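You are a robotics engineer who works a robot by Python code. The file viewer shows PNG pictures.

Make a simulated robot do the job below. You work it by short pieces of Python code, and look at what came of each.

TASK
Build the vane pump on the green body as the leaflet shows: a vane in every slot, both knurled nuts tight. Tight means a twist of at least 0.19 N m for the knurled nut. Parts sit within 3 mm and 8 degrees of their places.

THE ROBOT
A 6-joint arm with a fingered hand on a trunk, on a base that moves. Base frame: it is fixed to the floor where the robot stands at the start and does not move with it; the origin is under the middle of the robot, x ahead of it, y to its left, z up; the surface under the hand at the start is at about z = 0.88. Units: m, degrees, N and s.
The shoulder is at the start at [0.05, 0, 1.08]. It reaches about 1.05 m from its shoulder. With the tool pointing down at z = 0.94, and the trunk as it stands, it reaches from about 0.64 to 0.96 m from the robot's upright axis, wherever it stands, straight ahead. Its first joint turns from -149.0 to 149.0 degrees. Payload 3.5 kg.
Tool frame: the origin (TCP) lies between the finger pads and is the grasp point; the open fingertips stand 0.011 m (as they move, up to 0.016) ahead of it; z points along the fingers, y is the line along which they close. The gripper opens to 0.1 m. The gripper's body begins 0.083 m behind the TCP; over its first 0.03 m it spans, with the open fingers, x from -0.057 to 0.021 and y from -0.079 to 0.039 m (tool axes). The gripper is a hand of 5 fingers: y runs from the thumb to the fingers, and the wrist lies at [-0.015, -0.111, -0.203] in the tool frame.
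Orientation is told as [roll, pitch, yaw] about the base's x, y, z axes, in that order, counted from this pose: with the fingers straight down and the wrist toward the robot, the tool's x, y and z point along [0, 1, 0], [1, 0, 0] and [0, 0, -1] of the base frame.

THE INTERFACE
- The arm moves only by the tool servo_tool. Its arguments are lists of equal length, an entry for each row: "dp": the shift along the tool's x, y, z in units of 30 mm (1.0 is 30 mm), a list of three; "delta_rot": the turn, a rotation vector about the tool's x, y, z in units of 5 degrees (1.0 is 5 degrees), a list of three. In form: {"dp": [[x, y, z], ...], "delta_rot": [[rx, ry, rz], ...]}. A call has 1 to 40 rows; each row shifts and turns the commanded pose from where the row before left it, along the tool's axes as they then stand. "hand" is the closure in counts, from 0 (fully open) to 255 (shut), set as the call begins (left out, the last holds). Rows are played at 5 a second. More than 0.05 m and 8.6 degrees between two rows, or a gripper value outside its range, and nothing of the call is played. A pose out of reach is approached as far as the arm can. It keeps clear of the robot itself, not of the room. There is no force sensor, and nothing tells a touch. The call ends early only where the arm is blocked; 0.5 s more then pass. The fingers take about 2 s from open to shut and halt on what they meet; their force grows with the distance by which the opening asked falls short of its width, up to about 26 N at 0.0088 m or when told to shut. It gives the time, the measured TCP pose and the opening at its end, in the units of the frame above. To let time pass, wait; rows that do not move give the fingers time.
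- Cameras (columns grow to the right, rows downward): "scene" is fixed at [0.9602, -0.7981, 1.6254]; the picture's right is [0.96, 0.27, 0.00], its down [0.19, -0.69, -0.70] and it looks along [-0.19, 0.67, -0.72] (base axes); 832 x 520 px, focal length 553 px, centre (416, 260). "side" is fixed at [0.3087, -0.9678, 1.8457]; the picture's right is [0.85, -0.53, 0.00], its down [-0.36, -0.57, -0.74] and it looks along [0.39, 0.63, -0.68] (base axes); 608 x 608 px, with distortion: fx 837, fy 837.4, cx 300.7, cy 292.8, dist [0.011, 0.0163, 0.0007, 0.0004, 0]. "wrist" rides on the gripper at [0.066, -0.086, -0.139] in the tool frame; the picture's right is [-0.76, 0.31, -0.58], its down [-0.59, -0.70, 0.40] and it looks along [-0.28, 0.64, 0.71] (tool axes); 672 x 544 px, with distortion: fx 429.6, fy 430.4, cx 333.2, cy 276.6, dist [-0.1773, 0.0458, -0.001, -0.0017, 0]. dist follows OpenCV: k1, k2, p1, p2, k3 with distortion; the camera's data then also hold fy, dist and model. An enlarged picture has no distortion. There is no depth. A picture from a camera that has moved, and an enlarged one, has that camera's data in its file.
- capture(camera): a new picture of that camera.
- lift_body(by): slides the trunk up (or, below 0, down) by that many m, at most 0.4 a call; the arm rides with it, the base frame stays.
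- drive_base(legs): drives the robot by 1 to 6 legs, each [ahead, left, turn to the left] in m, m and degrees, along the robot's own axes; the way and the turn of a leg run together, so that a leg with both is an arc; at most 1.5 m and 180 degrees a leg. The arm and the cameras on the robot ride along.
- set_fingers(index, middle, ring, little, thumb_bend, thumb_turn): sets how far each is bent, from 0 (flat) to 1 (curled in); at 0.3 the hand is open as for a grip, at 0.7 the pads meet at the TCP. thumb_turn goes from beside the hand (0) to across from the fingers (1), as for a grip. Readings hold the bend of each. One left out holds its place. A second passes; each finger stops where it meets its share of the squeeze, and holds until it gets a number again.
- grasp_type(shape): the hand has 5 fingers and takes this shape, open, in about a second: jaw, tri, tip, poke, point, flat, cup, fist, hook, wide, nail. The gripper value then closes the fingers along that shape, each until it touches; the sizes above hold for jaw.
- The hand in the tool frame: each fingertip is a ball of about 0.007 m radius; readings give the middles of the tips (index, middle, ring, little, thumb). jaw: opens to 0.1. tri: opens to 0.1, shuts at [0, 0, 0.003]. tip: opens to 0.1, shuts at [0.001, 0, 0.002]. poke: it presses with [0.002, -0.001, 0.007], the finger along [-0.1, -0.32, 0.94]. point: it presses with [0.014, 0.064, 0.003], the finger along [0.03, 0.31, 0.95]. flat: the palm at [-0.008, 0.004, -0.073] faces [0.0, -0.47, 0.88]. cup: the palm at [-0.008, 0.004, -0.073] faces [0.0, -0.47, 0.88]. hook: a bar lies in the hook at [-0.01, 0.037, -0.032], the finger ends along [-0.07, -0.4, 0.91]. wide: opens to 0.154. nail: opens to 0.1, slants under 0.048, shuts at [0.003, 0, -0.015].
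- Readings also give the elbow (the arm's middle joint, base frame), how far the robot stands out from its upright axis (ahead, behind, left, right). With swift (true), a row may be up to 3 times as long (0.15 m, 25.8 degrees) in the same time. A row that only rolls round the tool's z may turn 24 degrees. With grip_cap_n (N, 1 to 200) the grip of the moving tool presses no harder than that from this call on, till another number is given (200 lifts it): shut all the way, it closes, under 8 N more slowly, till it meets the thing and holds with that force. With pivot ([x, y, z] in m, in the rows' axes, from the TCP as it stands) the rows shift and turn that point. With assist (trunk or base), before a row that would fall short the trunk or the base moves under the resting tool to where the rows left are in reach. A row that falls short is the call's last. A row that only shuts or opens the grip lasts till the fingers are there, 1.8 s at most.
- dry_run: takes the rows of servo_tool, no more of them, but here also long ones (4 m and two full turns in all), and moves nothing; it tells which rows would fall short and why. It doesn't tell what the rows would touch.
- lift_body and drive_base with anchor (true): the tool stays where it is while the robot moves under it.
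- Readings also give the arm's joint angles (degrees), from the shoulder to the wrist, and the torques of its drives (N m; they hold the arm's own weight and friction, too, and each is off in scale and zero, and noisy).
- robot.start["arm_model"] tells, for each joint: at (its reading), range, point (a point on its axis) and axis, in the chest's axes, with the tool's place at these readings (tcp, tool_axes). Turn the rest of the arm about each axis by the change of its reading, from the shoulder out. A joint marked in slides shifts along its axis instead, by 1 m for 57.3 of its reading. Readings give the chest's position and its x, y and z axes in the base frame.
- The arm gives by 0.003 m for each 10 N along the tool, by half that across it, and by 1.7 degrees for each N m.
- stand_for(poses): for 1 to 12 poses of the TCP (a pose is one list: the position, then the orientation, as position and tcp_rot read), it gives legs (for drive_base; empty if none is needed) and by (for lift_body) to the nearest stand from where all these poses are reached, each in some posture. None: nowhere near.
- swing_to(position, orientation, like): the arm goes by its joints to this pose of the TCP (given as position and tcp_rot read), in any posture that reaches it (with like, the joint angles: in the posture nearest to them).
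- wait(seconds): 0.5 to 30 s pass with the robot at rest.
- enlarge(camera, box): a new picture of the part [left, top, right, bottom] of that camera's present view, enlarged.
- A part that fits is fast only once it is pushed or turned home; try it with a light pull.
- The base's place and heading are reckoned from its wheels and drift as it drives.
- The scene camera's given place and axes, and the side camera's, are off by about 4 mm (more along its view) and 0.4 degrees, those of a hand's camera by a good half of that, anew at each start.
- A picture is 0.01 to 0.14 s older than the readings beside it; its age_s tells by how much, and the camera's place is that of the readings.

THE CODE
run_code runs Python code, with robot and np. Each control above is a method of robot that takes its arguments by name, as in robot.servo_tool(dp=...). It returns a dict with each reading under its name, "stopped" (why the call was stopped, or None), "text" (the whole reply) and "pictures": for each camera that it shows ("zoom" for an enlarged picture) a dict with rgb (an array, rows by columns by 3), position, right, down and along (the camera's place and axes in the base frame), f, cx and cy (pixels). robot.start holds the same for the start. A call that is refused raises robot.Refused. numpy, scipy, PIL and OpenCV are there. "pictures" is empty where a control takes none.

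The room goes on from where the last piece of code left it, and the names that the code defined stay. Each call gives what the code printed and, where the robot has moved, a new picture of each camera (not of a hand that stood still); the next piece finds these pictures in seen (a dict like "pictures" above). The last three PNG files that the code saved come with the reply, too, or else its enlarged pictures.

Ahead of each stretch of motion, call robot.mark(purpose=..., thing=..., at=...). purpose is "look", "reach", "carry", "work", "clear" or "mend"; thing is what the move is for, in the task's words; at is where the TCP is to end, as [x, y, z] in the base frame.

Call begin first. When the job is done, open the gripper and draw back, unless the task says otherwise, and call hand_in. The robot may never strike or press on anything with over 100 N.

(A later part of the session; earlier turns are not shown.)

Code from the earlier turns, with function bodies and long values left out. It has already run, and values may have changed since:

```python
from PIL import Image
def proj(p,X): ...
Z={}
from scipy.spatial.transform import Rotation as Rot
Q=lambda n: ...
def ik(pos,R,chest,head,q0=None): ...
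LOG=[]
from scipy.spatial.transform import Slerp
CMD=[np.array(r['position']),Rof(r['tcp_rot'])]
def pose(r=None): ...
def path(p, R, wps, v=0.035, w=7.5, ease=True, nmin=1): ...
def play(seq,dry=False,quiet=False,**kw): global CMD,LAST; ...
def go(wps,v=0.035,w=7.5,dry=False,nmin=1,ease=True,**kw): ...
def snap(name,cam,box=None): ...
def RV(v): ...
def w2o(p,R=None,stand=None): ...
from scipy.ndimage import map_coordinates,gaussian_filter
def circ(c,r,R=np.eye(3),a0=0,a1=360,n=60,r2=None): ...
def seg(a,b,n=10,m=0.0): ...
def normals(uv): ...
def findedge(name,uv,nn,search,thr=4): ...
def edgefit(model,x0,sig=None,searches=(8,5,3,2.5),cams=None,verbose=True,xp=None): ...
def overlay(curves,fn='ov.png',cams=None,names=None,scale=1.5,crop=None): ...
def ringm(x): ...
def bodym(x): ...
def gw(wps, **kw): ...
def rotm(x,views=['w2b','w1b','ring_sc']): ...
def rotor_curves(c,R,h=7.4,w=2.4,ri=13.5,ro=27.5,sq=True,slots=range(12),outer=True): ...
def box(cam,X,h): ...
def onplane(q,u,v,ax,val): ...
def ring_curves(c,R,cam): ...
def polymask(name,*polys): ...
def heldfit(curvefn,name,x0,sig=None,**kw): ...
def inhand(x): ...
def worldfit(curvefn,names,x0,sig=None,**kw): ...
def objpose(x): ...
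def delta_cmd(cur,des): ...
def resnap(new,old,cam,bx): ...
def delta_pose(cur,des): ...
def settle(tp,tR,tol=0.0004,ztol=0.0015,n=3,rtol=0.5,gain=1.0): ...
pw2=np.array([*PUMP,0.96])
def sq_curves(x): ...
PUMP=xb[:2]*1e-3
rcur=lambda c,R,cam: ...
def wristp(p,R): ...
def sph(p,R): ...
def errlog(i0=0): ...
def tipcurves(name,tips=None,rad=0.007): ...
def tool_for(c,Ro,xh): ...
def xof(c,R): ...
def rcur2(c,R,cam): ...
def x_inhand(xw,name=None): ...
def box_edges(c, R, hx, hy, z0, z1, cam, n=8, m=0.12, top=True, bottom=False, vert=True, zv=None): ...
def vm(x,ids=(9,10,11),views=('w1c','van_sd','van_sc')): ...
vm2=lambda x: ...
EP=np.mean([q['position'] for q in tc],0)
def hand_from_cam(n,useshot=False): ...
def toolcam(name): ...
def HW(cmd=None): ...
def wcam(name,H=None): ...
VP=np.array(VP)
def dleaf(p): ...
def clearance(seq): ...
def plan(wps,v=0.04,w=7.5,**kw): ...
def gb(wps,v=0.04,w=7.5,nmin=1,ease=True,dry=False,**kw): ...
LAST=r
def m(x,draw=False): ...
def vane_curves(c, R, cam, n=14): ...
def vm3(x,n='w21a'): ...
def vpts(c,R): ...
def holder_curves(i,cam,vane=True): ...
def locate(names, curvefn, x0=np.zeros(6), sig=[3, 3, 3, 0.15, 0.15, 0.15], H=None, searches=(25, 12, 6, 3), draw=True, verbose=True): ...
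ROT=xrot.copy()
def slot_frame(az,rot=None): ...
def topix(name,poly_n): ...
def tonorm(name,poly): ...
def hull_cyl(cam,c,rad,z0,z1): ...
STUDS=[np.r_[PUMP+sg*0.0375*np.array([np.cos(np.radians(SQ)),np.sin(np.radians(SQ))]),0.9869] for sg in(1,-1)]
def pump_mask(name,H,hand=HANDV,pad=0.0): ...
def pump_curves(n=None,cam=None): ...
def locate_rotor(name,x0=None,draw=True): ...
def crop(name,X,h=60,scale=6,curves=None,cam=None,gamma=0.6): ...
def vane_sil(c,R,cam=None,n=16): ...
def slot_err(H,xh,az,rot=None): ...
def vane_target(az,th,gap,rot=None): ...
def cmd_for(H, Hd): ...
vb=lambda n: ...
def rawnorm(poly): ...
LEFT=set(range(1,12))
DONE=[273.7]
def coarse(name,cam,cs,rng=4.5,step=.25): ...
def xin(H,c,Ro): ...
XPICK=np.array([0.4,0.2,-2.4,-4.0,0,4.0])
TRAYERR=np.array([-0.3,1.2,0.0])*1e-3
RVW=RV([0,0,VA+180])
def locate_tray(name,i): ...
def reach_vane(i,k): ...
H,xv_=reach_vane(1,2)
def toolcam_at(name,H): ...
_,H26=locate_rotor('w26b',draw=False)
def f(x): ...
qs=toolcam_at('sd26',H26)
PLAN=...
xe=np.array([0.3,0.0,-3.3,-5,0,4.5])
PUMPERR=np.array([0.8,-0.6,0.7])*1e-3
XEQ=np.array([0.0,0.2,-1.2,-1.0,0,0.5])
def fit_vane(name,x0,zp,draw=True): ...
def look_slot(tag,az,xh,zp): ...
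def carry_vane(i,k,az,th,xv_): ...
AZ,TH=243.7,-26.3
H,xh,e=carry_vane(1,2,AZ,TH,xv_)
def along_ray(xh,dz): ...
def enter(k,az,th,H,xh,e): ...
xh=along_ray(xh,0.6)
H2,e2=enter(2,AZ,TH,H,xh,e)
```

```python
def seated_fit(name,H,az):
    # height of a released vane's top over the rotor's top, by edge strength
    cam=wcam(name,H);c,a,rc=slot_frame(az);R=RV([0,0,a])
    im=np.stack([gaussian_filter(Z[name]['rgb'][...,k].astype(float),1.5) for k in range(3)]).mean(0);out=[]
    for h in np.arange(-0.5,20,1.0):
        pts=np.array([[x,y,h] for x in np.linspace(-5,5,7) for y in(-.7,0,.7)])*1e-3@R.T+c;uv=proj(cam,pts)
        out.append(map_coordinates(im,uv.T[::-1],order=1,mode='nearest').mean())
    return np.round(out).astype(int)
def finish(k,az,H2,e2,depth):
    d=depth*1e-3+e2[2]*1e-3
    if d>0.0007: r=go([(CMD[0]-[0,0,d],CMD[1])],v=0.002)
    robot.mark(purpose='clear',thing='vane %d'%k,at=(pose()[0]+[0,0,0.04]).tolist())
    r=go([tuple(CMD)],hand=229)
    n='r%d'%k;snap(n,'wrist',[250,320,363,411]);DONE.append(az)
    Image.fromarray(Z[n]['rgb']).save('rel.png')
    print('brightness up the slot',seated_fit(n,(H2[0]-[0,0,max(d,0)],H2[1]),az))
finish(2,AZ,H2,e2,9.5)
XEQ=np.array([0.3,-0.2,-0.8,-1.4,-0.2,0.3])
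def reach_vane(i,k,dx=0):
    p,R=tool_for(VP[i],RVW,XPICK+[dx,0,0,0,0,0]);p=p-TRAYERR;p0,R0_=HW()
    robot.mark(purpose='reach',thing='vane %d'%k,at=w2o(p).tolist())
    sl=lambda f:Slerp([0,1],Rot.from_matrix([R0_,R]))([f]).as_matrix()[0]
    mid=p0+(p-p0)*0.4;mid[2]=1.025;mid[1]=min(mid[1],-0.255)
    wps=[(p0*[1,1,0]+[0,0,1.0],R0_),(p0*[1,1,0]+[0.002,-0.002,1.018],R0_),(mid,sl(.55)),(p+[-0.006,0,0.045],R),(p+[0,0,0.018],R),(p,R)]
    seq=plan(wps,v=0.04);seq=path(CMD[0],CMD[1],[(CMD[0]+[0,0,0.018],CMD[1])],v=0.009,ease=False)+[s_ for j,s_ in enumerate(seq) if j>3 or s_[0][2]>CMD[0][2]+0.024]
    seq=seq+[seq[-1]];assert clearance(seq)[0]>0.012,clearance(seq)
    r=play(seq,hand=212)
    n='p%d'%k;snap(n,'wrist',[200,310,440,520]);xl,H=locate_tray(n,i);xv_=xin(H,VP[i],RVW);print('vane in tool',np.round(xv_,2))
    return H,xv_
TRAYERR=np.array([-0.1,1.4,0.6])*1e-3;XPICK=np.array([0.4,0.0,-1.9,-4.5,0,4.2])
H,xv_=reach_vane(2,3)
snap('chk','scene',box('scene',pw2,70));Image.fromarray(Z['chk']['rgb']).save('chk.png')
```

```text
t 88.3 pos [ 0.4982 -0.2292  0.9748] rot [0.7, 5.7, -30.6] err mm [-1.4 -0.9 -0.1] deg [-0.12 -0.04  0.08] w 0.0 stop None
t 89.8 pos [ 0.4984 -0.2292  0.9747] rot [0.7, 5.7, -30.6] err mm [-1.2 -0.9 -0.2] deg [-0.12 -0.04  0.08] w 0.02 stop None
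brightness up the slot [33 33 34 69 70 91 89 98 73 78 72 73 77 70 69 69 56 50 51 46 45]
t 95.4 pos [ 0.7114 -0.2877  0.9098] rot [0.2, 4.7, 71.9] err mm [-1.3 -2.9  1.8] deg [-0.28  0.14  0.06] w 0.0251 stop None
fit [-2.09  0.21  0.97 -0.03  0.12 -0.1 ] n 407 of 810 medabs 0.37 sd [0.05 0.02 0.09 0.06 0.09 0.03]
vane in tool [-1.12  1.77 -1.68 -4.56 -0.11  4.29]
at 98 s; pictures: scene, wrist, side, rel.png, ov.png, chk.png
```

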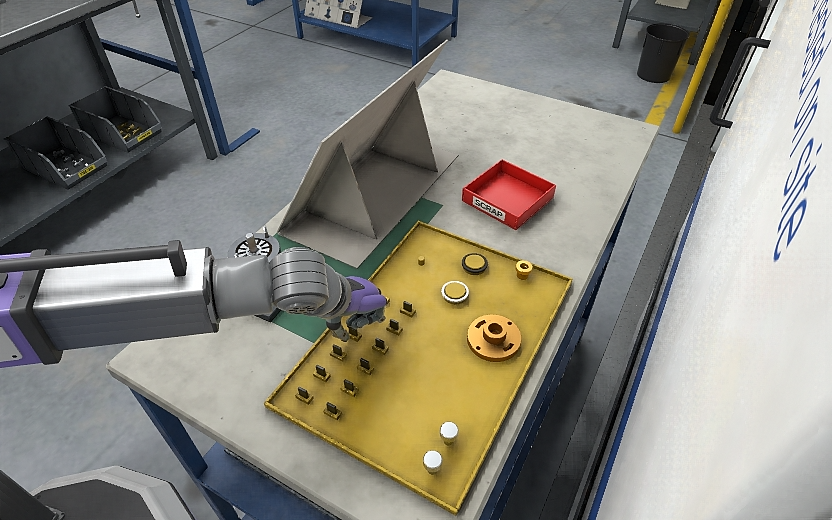

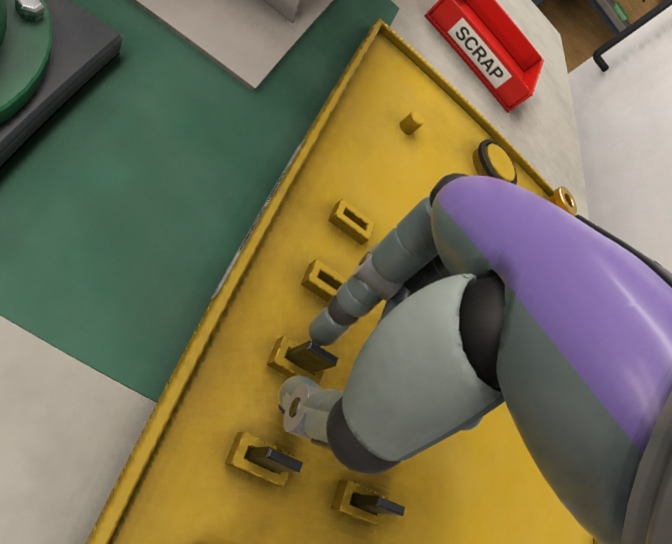

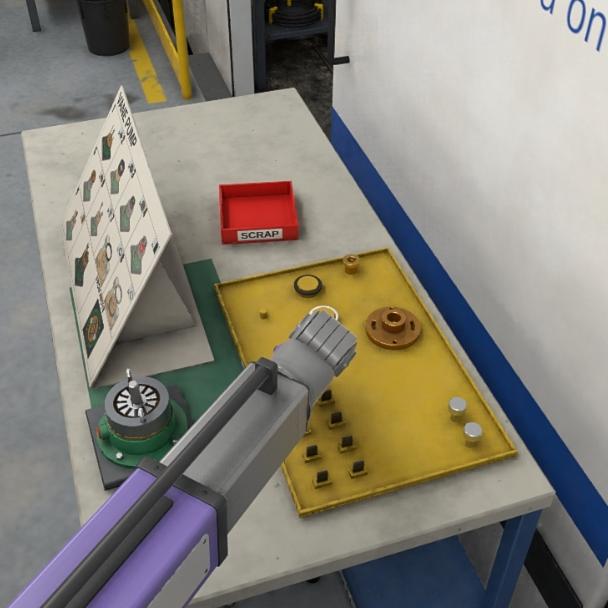

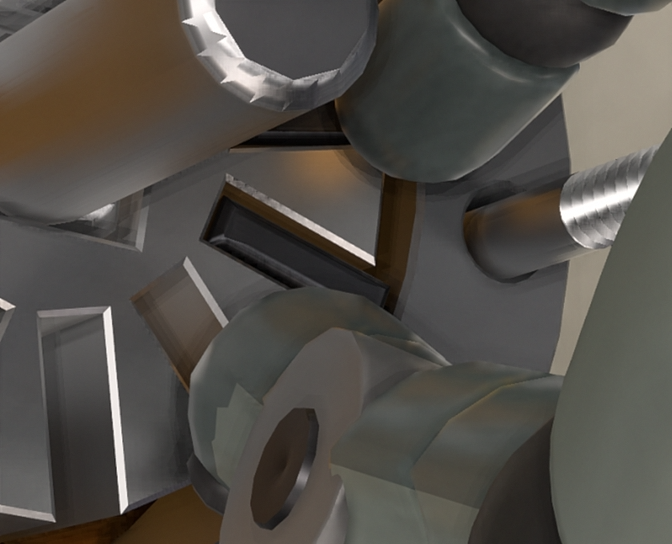

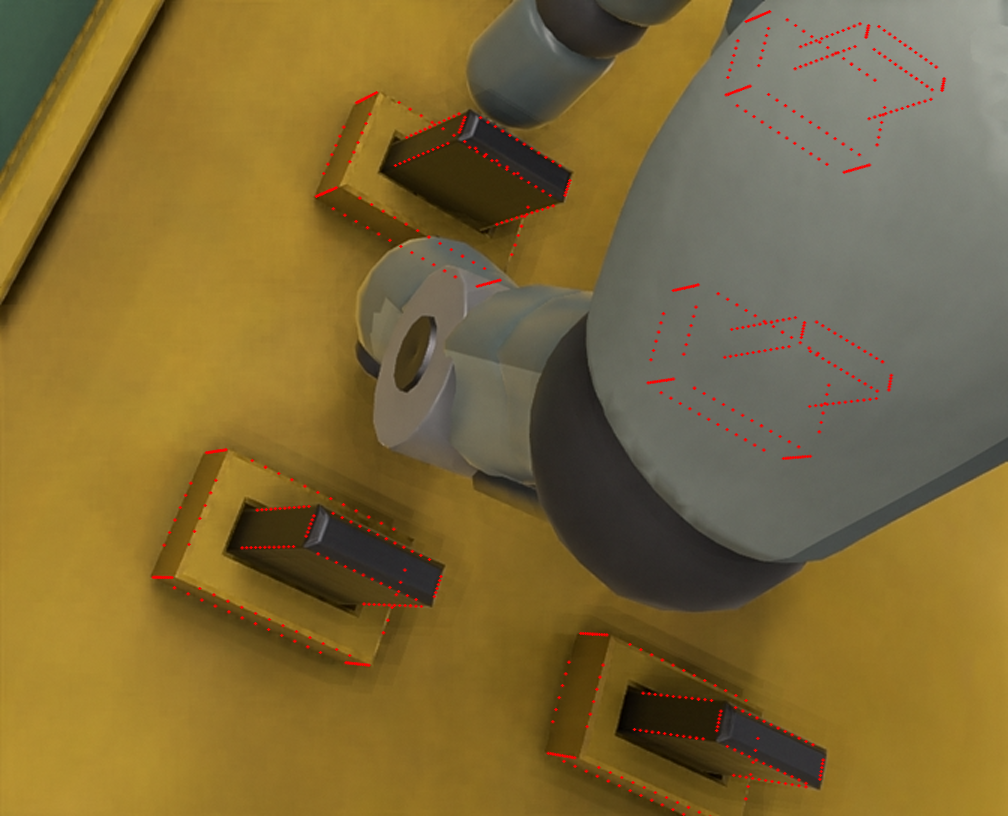

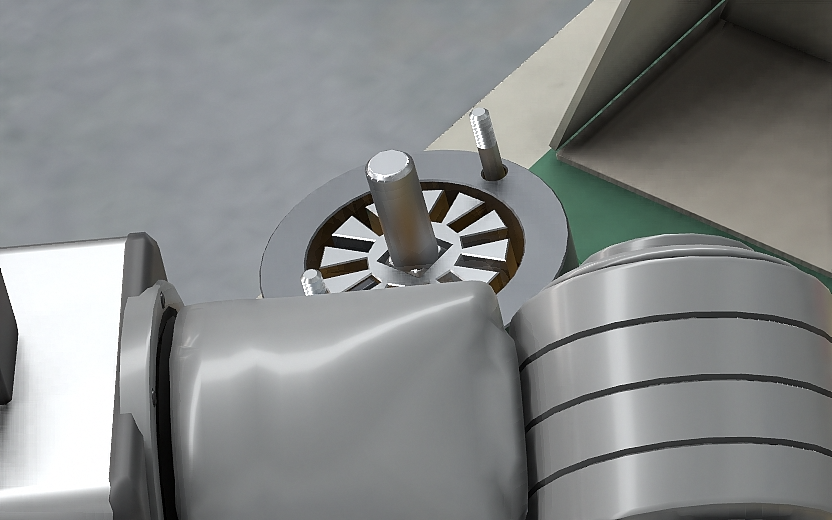

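```python
def centre(i,k,H,xv_,dx=0):
    d=xv_[:3]-XPICK[:3]-[dx,0,0]
    if abs(d[0])>1.2 or abs(d[1])>1.0 or abs(d[2])>1.1:
        r=play([(CMD[0]+CMD[1]@d*1e-3,CMD[1])]*2)
        n='pp%d'%k;snap(n,'wrist',[200,310,440,520]);xl,H=locate_tray(n,i);xv_=xin(H,VP[i],RVW);print('vane in tool',np.round(xv_,2))
    return H,xv_
H,xv_=centre(2,3,H,xv_)
PUMPERR=np.array([0.3,-0.6,0.5])*1e-3
AZ,TH=303.7,33.7
assert abs(xv_[1])<1.3 and abs(xv_[0]-.4)<1.6
H,xh,e=carry_vane(2,3,AZ,TH,xv_)
```

```text
t 100.7 pos [ 0.7131 -0.286   0.9086] rot [0.2, 4.7, 71.9] err mm [-1.6 -2.4  0.9] deg [-0.28  0.14  0.06] w 0.0251 stop None
fit [-1.81  0.    0.9   0.    0.17 -0.07] n 400 of 810 medabs 0.41 sd [0.05 0.02 0.09 0.06 0.09 0.03]
vane in tool [ 0.73  0.11 -1.97 -4.54 -0.17  4.26]
t 106.1 pos [ 0.7131 -0.2861  0.9086] rot [0.2, 4.7, 71.9] err mm [-1.6 -2.5  0.9] deg [-0.28  0.14  0.06] w 0.0138 stop None
t 110.7 pos [ 0.5186 -0.2274  0.9878] rot [0.5, 5.8, 28.8] err mm [-2.6  0.   0.6] deg [ 0.03 -0.17 -0.05] w 0.0 stop None
[0.002, 0.0043, 0.0006] [0.0003, -0.0055, 0.003]
fit [-1.1   1.64  0.54  0.14 -0.03 -0.73] n 193 of 264 medabs 0.24 sd [0.07 0.05 0.15 0.12 0.12 0.05]
fit [ 1.44  1.18 -2.77 -9.15 -3.03  3.76] n 41 of 75 medabs 0.11 sd [0.12 0.23 0.15 0.35 0.25 0.86]
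  y at the pinch 2.04
vane bottom vs slot: radial -1.68 across 2.73 gap 3.48 | yaw -1.48 lean radial -2.85 across -3.06
sc3 crop origin 365 235 scale 6
sd3 crop origin 324 258 scale 6
at 111 s; pictures: scene, wrist, side, c.png
```

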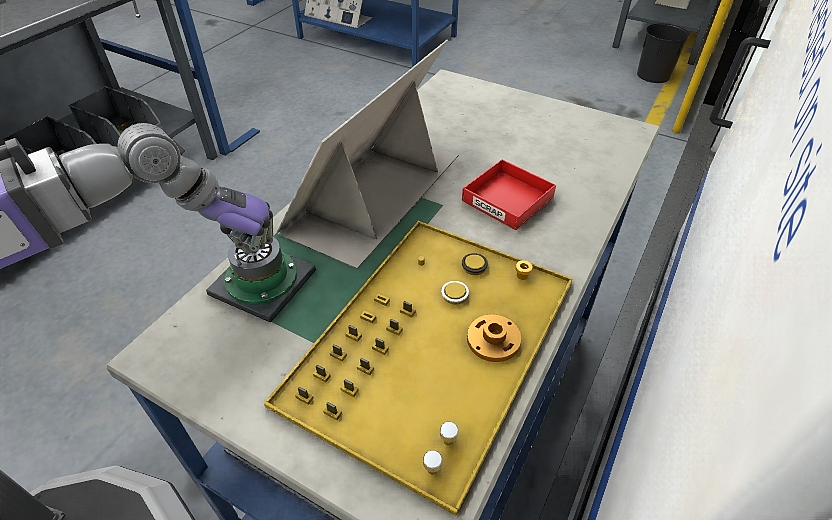

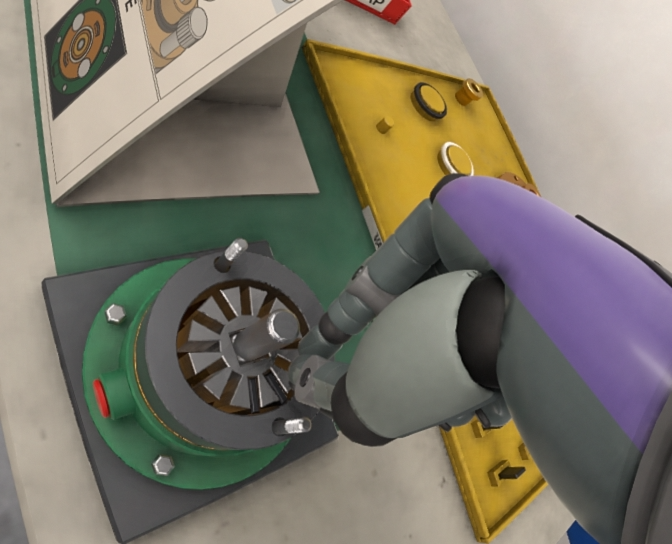

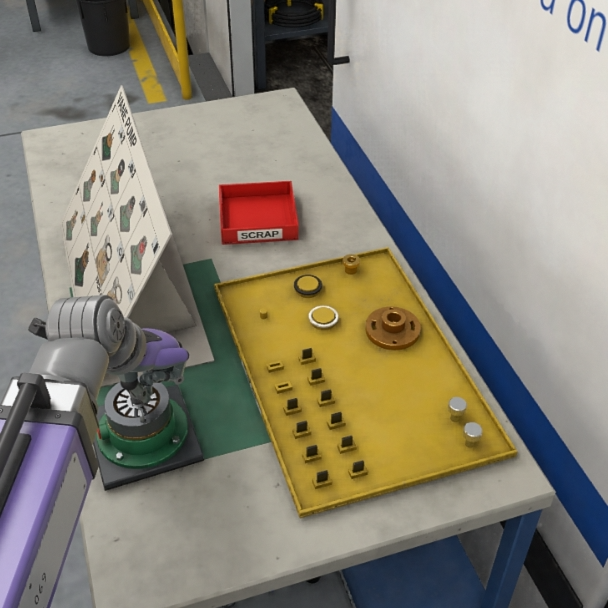

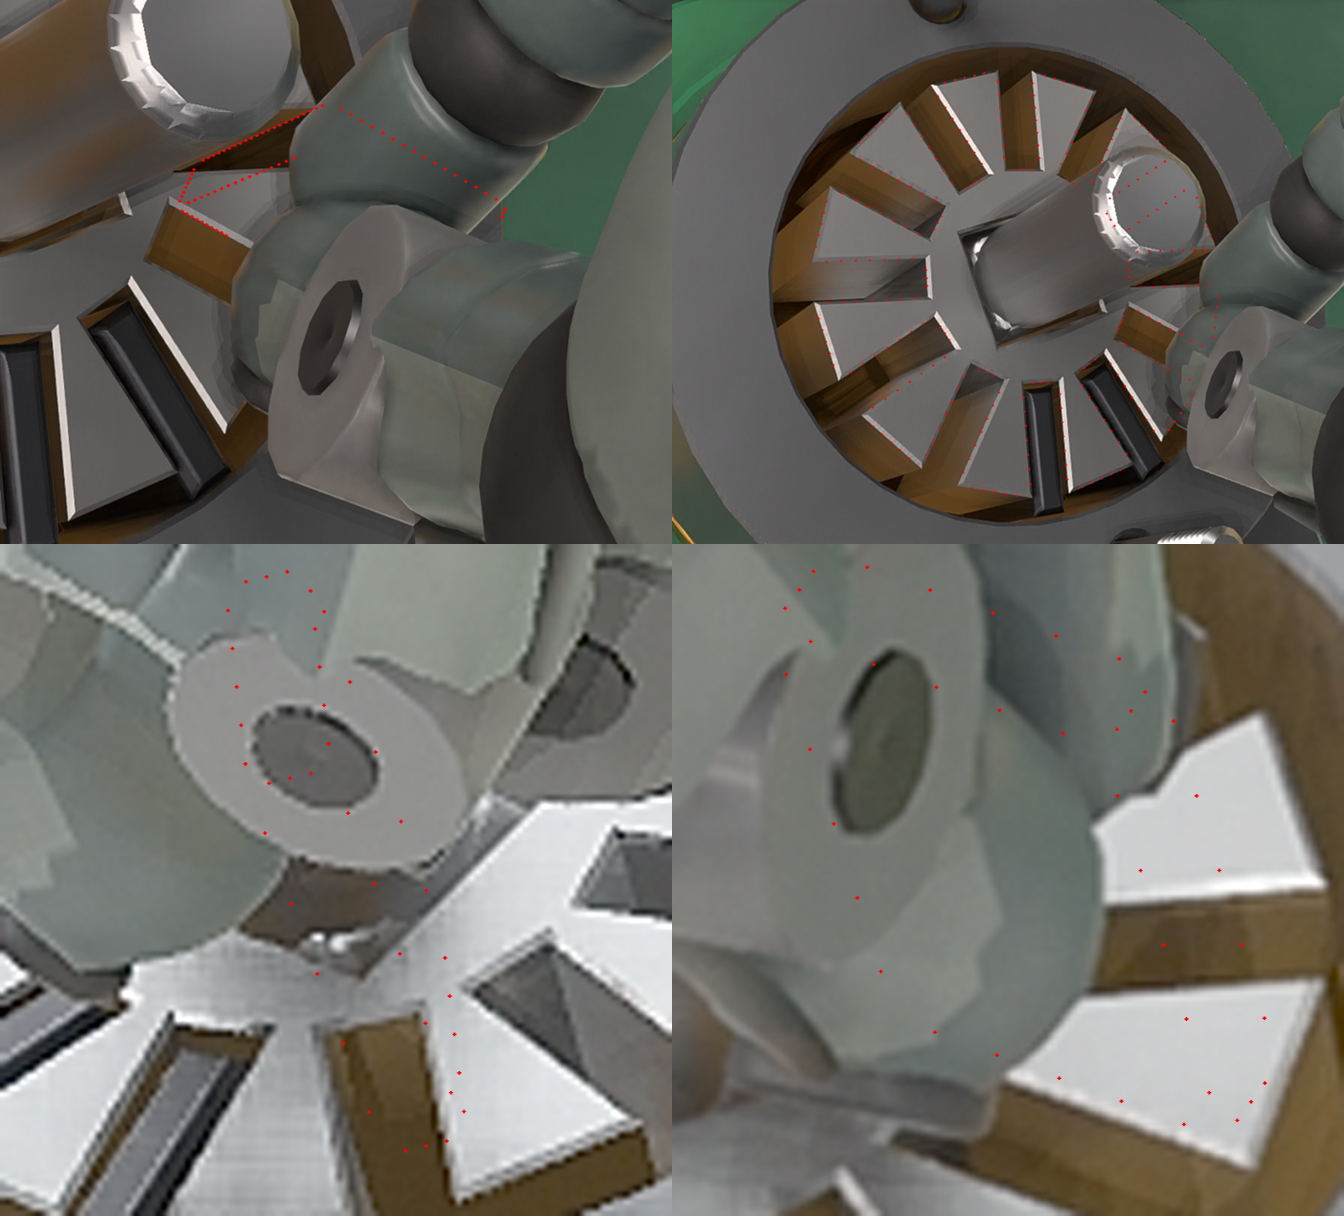

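```python
for l in LOG[-9:]:
    r_=l[2];print(r_['time_s'],r_['grip_width'],r_['bend'],r_['fingertips'][0],r_['fingertips'][4]);
print(LOG[-2][2]['text'])
snap('vz3','scene',box('scene',VP[2]+[0.02,0,-0.005],70));Image.fromarray(Z['vz3']['rgb']).save('vz3.png')
Image.fromarray(np.hstack([Z[n]['rgb'] for n in('p3','pp3')])).save('c2.png')
```

```text
79.8 0.0019 [0.69, 0.91, 0.94, 0.96, 0.7, 1.0] [0.0024, 0.009, 0.0021] [0.0014, -0.0056, 0.0035]
85.4 0.0 [0.7, 1.0, 1.0, 1.0, 0.7, 1.0] [0.0025, 0.0074, 0.002] [0.0014, -0.0056, 0.0035]
87.0 0.0 [0.7, 1.0, 1.0, 1.0, 0.7, 1.0] [0.0025, 0.0074, 0.002] [0.0014, -0.0056, 0.0035]
88.3 0.0 [0.7, 1.0, 1.0, 1.0, 0.7, 1.0] [0.0025, 0.0074, 0.002] [0.0014, -0.0056, 0.0035]
89.8 0.02 [0.66, 0.92, 0.96, 0.98, 0.65, 1.0] [0.0015, 0.0126, 0.0026] [-0.0001, -0.0147, 0.0038]
95.4 0.0251 [0.64, 0.91, 0.94, 0.96, 0.63, 1.0] [0.0014, 0.0158, 0.0028] [-0.0004, -0.017, 0.0025]
100.7 0.0251 [0.64, 0.91, 0.94, 0.96, 0.63, 1.0] [0.0014, 0.0158, 0.0028] [-0.0004, -0.017, 0.0025]
106.1 0.0138 [0.67, 0.91, 0.94, 0.96, 0.69, 1.0] [0.0013, 0.0116, 0.0035] [0.0005, -0.0096, 0.0032]
110.7 0.0 [0.72, 0.97, 1.0, 1.0, 0.7, 1.0] [0.002, 0.0043, 0.0006] [0.0003, -0.0055, 0.003]
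time_s: 106.1
position: [0.7131, -0.2861, 0.9086]
tcp_rot: [0.2, 4.7, 71.9]
grip_width: 0.0138
shape: tip
bend: [0.67, 0.91, 0.94, 0.96, 0.69, 1.0]
fingertips: [[0.0013, 0.0116, 0.0035], [-0.0087, -0.0102, -0.0322], [-0.0245, -0.016, -0.0409], [-0.0331, -0.0158, -0.049], [0.0005, -0.0096, 0.0032]]
joint angles: [-29.0, 85.5, 0.0, 8.9, 24.8, -63.2, -50.8]
joint torques: [0.5, 18.38, -1.26, -2.77, 0.63, 0.46, 0.02]
elbow: [0.6059, -0.4287, 1.1276]
joints allow a turn about the tool's z of: [160.0, -90.0]
trunk travel left (down, up): [-0.666, 0.044]
robot x, y, heading: [0.0866, -0.6778, -1.0]
stands out: [0.687, 0.348, 0.453, 0.31]
chest position: [0.0869, -0.6764, 1.1705]
chest axes: [[0.9998, -0.019, -0.0007], [0.019, 0.9998, -0.0015], [0.0007, 0.0014, 1.0]]
at 111 s; pictures: vz3.png, c2.png
```

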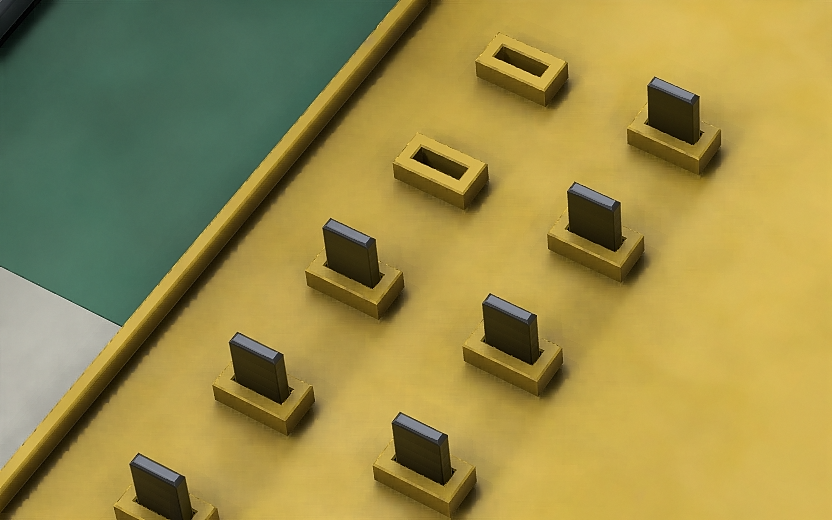

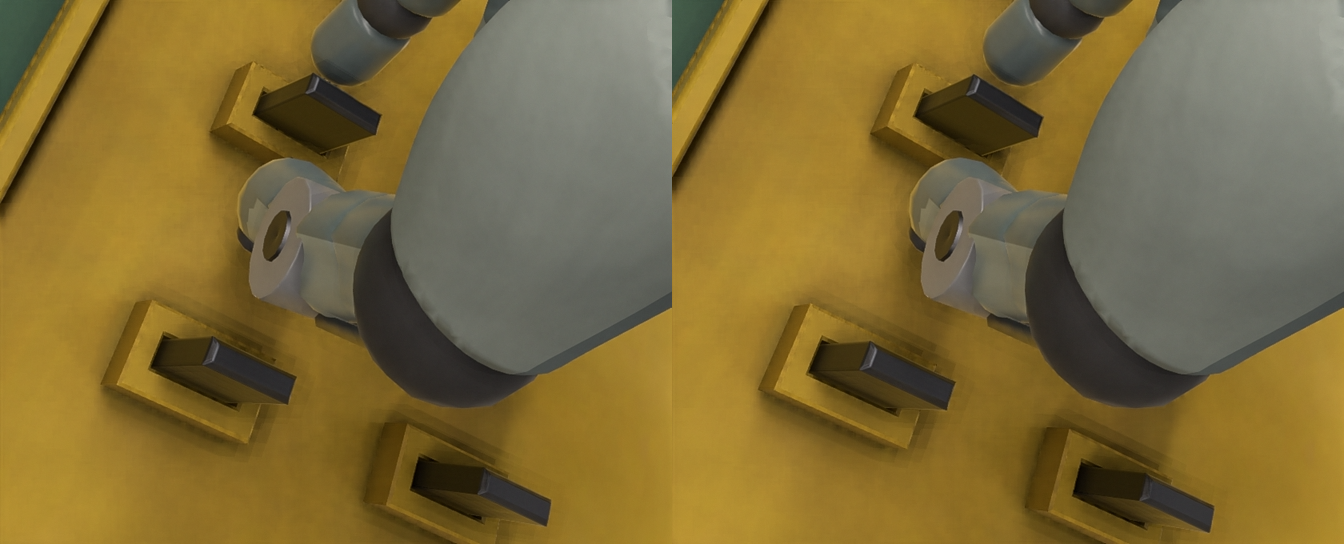

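```python
LEFT.add(2)
def reach_vane(i,k,dx=0,hand=None,purpose='reach'):
    p,R=tool_for(VP[i],RVW,XPICK+[dx,0,0,0,0,0]);p=p-TRAYERR;p0,R0_=HW()
    robot.mark(purpose=purpose,thing='vane %d'%k,at=w2o(p).tolist())
    sl=lambda f:Slerp([0,1],Rot.from_matrix([R0_,R]))([f]).as_matrix()[0]
    mid=p0+(p-p0)*0.4;mid[2]=1.025;mid[1]=min(mid[1],-0.255)
    wps=[(p0*[1,1,0]+[0,0,1.0],R0_),(p0*[1,1,0]+[0.002,-0.002,1.018],R0_),(mid,sl(.55)),(p+[-0.006,0,0.045],R),(p+[0,0,0.018],R),(p,R)]
    seq=plan(wps,v=0.04);seq=path(CMD[0],CMD[1],[(CMD[0]+[0,0,0.018],CMD[1])],v=0.009,ease=False)+[s_ for j,s_ in enumerate(seq) if j>3 or s_[0][2]>CMD[0][2]+0.024]
    seq=seq+[seq[-1]];assert clearance(seq)[0]>0.012,clearance(seq)
    r=play(seq,**({} if hand is None else {'hand':hand}));print('gap',tipgap())
    n='p%d'%k;snap(n,'wrist',[200,310,440,520]);xl,H=locate_tray(n,i);xv_=xin(H,VP[i],RVW);print('vane in tool',np.round(xv_,2))
    return H,xv_
def tipgap(): return round((LAST['fingertips'][0][1]-LAST['fingertips'][4][1])*1e3-14,1)
def pinch():
    global LAST
    r=play([tuple(CMD)]*3,hand=255,grip_cap_n=10)
    for j in range(4):
        if tipgap()<3.0 and LAST['grip_width']<0.0045: break
        LAST=robot.wait(seconds=0.6);print('  waited; gap',tipgap(),LAST['grip_width'])
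    print('pinch gap',tipgap(),LAST['grip_width']);assert tipgap()<3.0
TRAYERR=np.array([-1.0,0.7,0.8])*1e-3
H,xv_=reach_vane(2,3,hand=212,purpose='mend')
H,xv_=centre(2,3,H,xv_)
pinch();snap('g3','wrist',[250,320,363,411]);Image.fromarray(Z['g3']['rgb']).save('g.png')
```

```text
t 114.3 pos [ 0.7116 -0.2849  0.9102] rot [0.0, 4.6, 71.6] err mm [-2.  -0.8  2.4] deg [-0.25 -0.08 -0.22] w 0.0242 stop None
gap 18.0
fit [-1.72  2.62  1.29 -0.06  0.09 -0.28] n 380 of 810 medabs 0.37 sd [0.05 0.02 0.09 0.06 0.09 0.03]
vane in tool [-0.88 -1.56 -1.29 -4.58 -0.06  4.48]
t 117.2 pos [ 0.7147 -0.2856  0.9086] rot [0.0, 4.6, 71.6] err mm [0.4 0.4 1.3] deg [-0.25 -0.08 -0.22] w 0.0242 stop None
fit [-0.42  2.85  0.53 -0.05  0.12 -0.25] n 397 of 810 medabs 0.39 sd [0.05 0.02 0.09 0.06 0.09 0.03]
vane in tool [ 1.57 -0.69 -2.61 -4.58 -0.1   4.45]
t 121.8 pos [ 0.7145 -0.2855  0.9087] rot [0.0, 4.6, 71.6] err mm [0.2 0.5 1.4] deg [-0.25 -0.08 -0.22] w 0.009 stop None
  waited; gap 5.1 0.0151
  waited; gap 9.9 0.0089
  waited; gap 3.6 0.0055
  waited; gap 0.8 0.0002
pinch gap 0.8 0.0002
at 125 s; pictures: scene, wrist, side, ov.png, g.png
```

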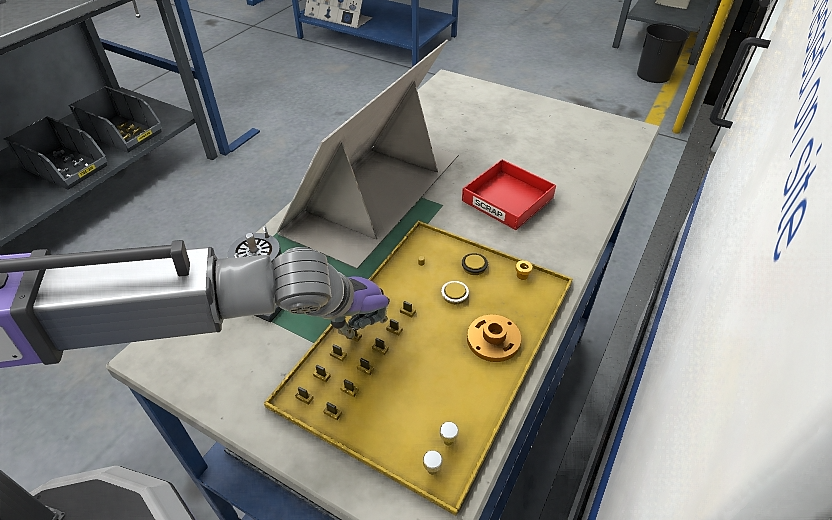

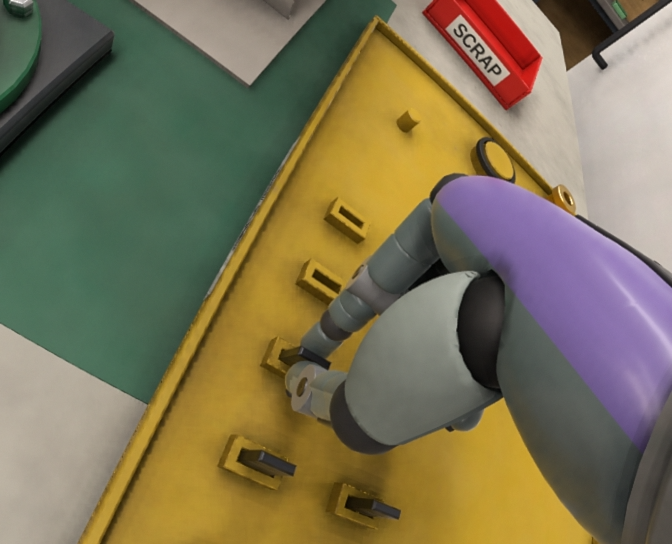

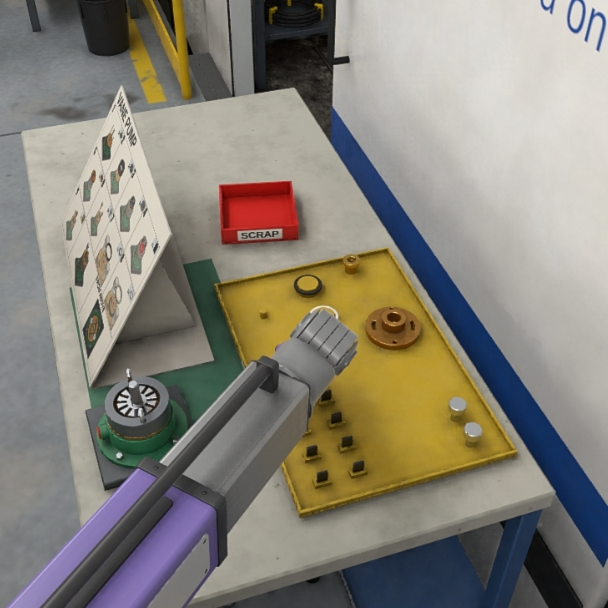

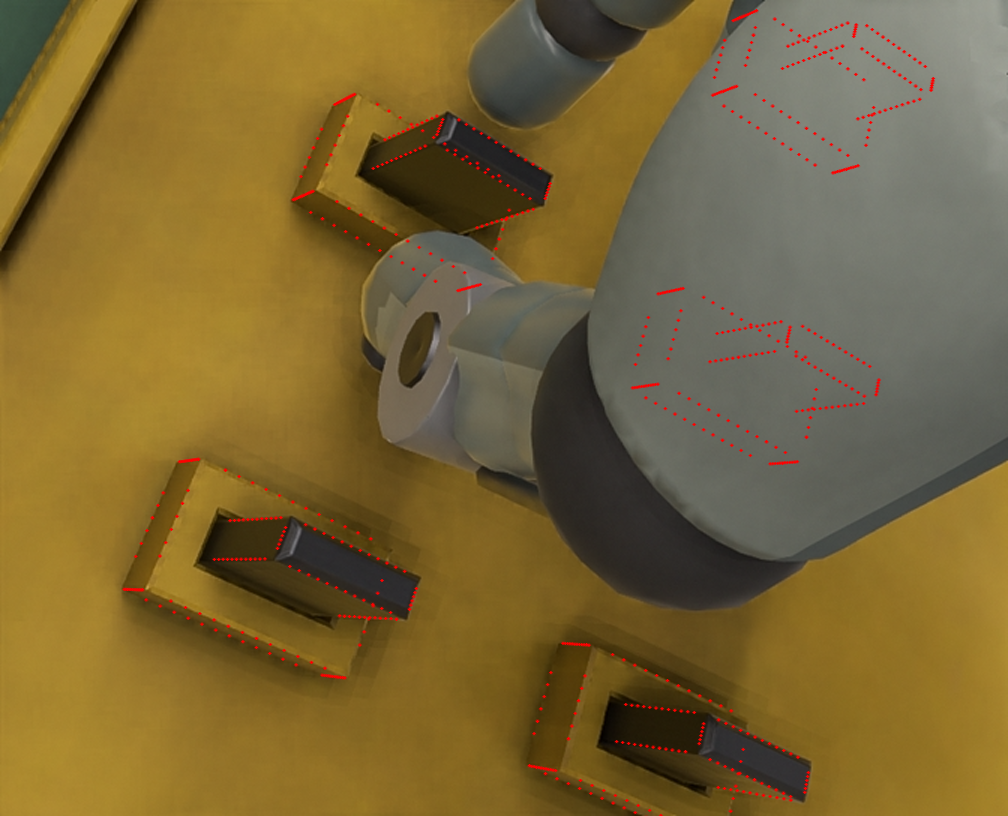

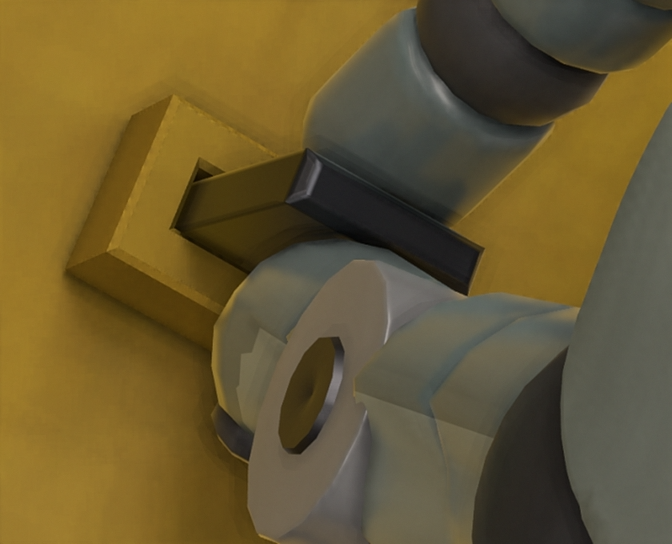

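```python
def carry_vane(i,k,az,th,xv_):
    LEFT.discard(i)
    xh=xv_+XEQ;xh[1]=-0.3;p,R=tool_for(*vane_target(az,th,0.0035),xh);p=p-PUMPERR;p0,R0_=HW()
    robot.mark(purpose='carry',thing='vane %d'%k,at=w2o(p).tolist())
    sl=lambda f:Slerp([0,1],Rot.from_matrix([R0_,R]))([f]).as_matrix()[0]
    mid=p0+(p-p0)*0.5;mid[2]=1.025;mid[1]=min(mid[1],-0.25)
    near=p+(mid-p)*0.3;near[2]=1.03
    wps=[(p0+[0,0,0.012],R0_),(p0+[-0.002,0,0.04],R0_),(mid,sl(.5)),(near,sl(.9)),(p+[0,0,0.025],R),(p,R)]
    seq=plan(wps,v=0.035);a=path(CMD[0],CMD[1],[(CMD[0]+[0,0,0.008],CMD[1])],v=0.004,ease=False)
    seq=a+[s_ for s_ in seq if s_[0][2]>CMD[0][2]+0.012];seq=seq+[seq[-1]];cl=clearance(seq);assert cl[0]>0.012,cl
    r=play(seq);print(r['fingertips'][0],r['fingertips'][4])
    return look_slot(str(k),az,xh,xh[2])
H,xh,e=carry_vane(2,3,AZ,TH,xv_)
```

```text
t 128.9 pos [ 0.518  -0.2299  0.9881] rot [0.2, 6.0, 28.8] err mm [-3.7 -1.8  1.6] deg [-0.25 -0.14  0.16] w 0.0036 stop None
[0.0009, 0.0058, 0.0014] [0.0, -0.0082, 0.0021]
fit [-3.4   0.21  2.12  0.02 -0.04 -0.48] n 192 of 264 medabs 0.25 sd [0.07 0.05 0.16 0.12 0.12 0.05]
fit [ 1.69 -2.28 -3.36 -7.53 -0.86  7.03] n 75 of 75 medabs 0.24 sd [0.08 0.1  0.15 0.11 0.14 0.28]
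  y at the pinch -1.50
vane bottom vs slot: radial -2.43 across -3.93 gap 5.28 | yaw 1.81 lean radial -0.69 across -1.54
sc3 crop origin 342 235 scale 6
sd3 crop origin 309 272 scale 6
at 129 s; pictures: scene, wrist, side, c.png
```

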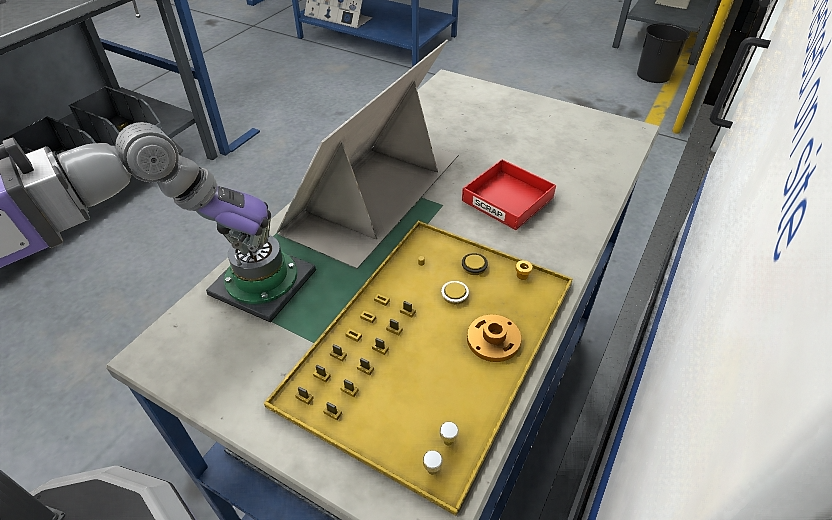

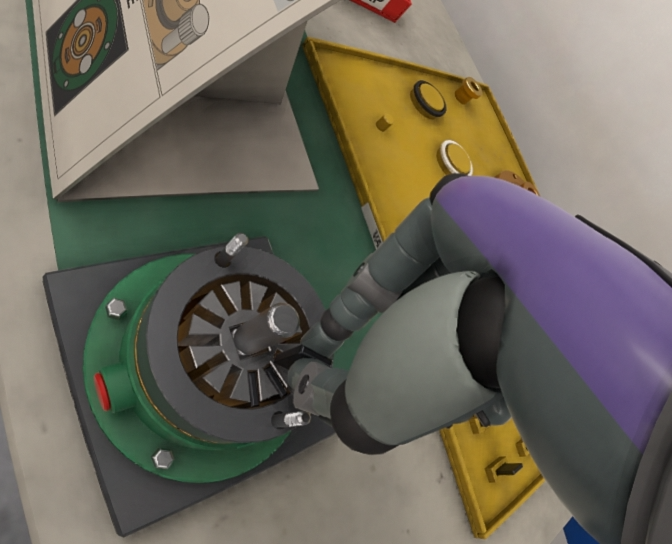

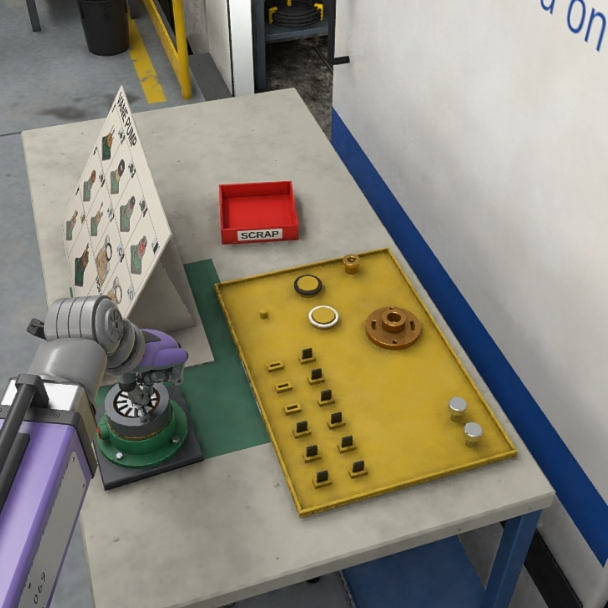

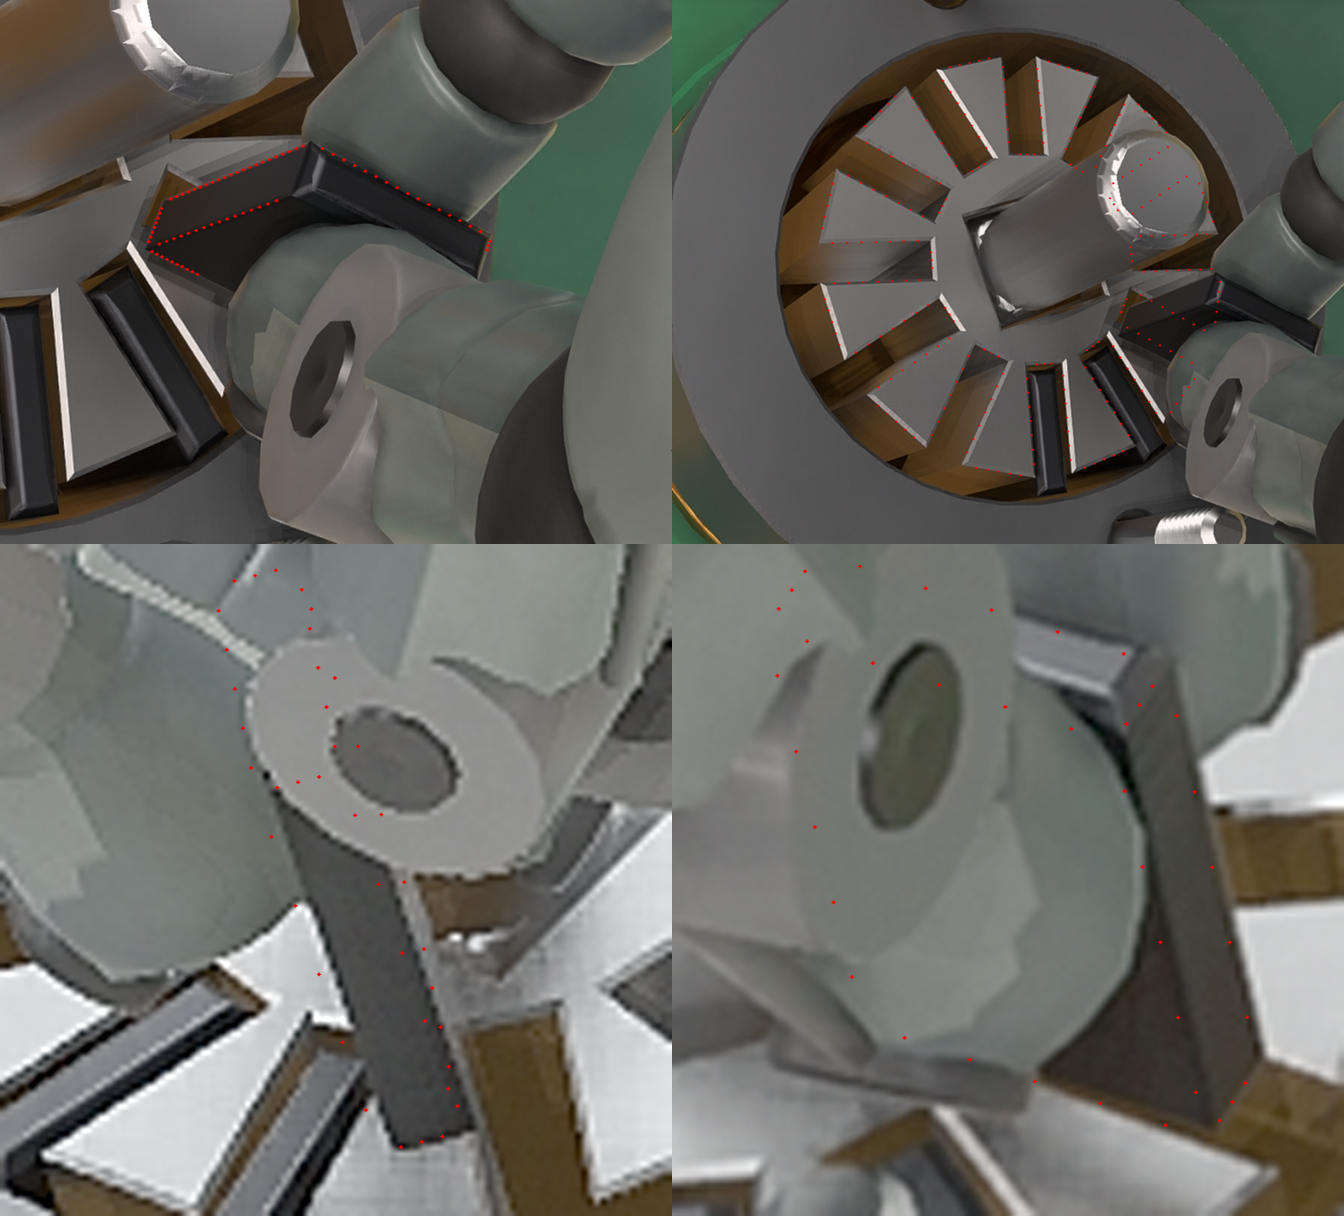

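```python
def depth_fix(tag,H,xh,show=True):
    ts=np.arange(-2,2.01,.2);S=[]
    ims={n:np.stack([gaussian_filter(Z[n]['rgb'][...,c].astype(float),0.6) for c in range(3)]) for n in('sc'+tag,'sd'+tag)};cams={n:Q(n) for n in ims}
    for t in ts:
        ch,Rh=inhand(along_ray(xh,t));c,R=H[0]+H[1]@ch,H[1]@Rh;row=[]
        for n in ims:
            sc=0;ctr=proj(cams[n],c+R@[0,0,-0.015])[0]
            for cv in box_edges(c,R,7.45,1.92,-24.3,-11,cams[n],bottom=True,top=False,n=12):
                uv=proj(cams[n],cv);nn=normals(uv);nn*=np.sign(((uv-ctr)*nn).sum(1))[:,None];a=uv-.5+1.0*nn;b=uv-.5-1.0*nn
                va,vb_=[np.stack([map_coordinates(ims[n][k],w.T[::-1],order=1) for k in range(3)]) for w in(a,b)]
                sc+=(np.minimum(np.linalg.norm(va-vb_,axis=0),60)*(vb_.max(0)<70)*(va.sum(0)>vb_.sum(0))).sum()
            row.append(sc)
        S.append(row)
    S=np.array(S);tot=S.sum(1);t=ts[tot.argmax()]
    if show: print('  depth: scene %.1f (%d/%d) side %.1f (%d/%d) both %.1f'%(ts[S[:,0].argmax()],S[:,0].max(),np.median(S[:,0]),ts[S[:,1].argmax()],S[:,1].max(),np.median(S[:,1]),t))
    return t,tot.max()/max(np.median(tot),150)
t,qual=depth_fix('3',H,xh);print(t,qual)
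xh=along_ray(xh,0.7)
def realign(k,az,th,H,xh,tag):
    Hd=tool_for(*vane_target(az,th,0.0028),xh);c1=cmd_for(H,Hd)
    r=play(path(CMD[0],CMD[1],[c1],0.003,2,ease=False,nmin=1)+[c1])
    return look_slot(tag,az,xh,xh[2])
H,xh,e=realign(3,AZ,TH,H,xh,'3b');print(depth_fix('3b',H,xh))
```

```text
depth: scene 1.6 (955/585) side 0.8 (1205/241) both 0.2
0.1999999999999993 1.957392168695672
t 129.7 pos [ 0.5238 -0.229   0.9864] rot [1.1, 7.9, 27.0] err mm [-2.7 -1.2  1.7] deg [-0.1   0.29  0.08] w 0.0036 stop None
fit [-2.4   0.3   1.74  0.13  0.08 -0.5 ] n 202 of 264 medabs 0.27 sd [0.06 0.05 0.14 0.12 0.12 0.05]
fit [ 1.45 -1.77 -2.62 -7.25 -0.81  7.66] n 69 of 75 medabs 0.39 sd [0.08 0.1  0.15 0.11 0.16 0.22]
  y at the pinch -1.11
vane bottom vs slot: radial 0.37 across 0.89 gap 2.38 | yaw 0.60 lean radial 0.24 across 0.30
sc3b crop origin 366 246 scale 6
sd3b crop origin 337 267 scale 6
  depth: scene 0.8 (2023/1160) side -0.6 (845/160) both 0.8
(np.float64(0.7999999999999994), np.float64(1.2273301812952884))
at 130 s; pictures: scene, wrist, side, c.png
```

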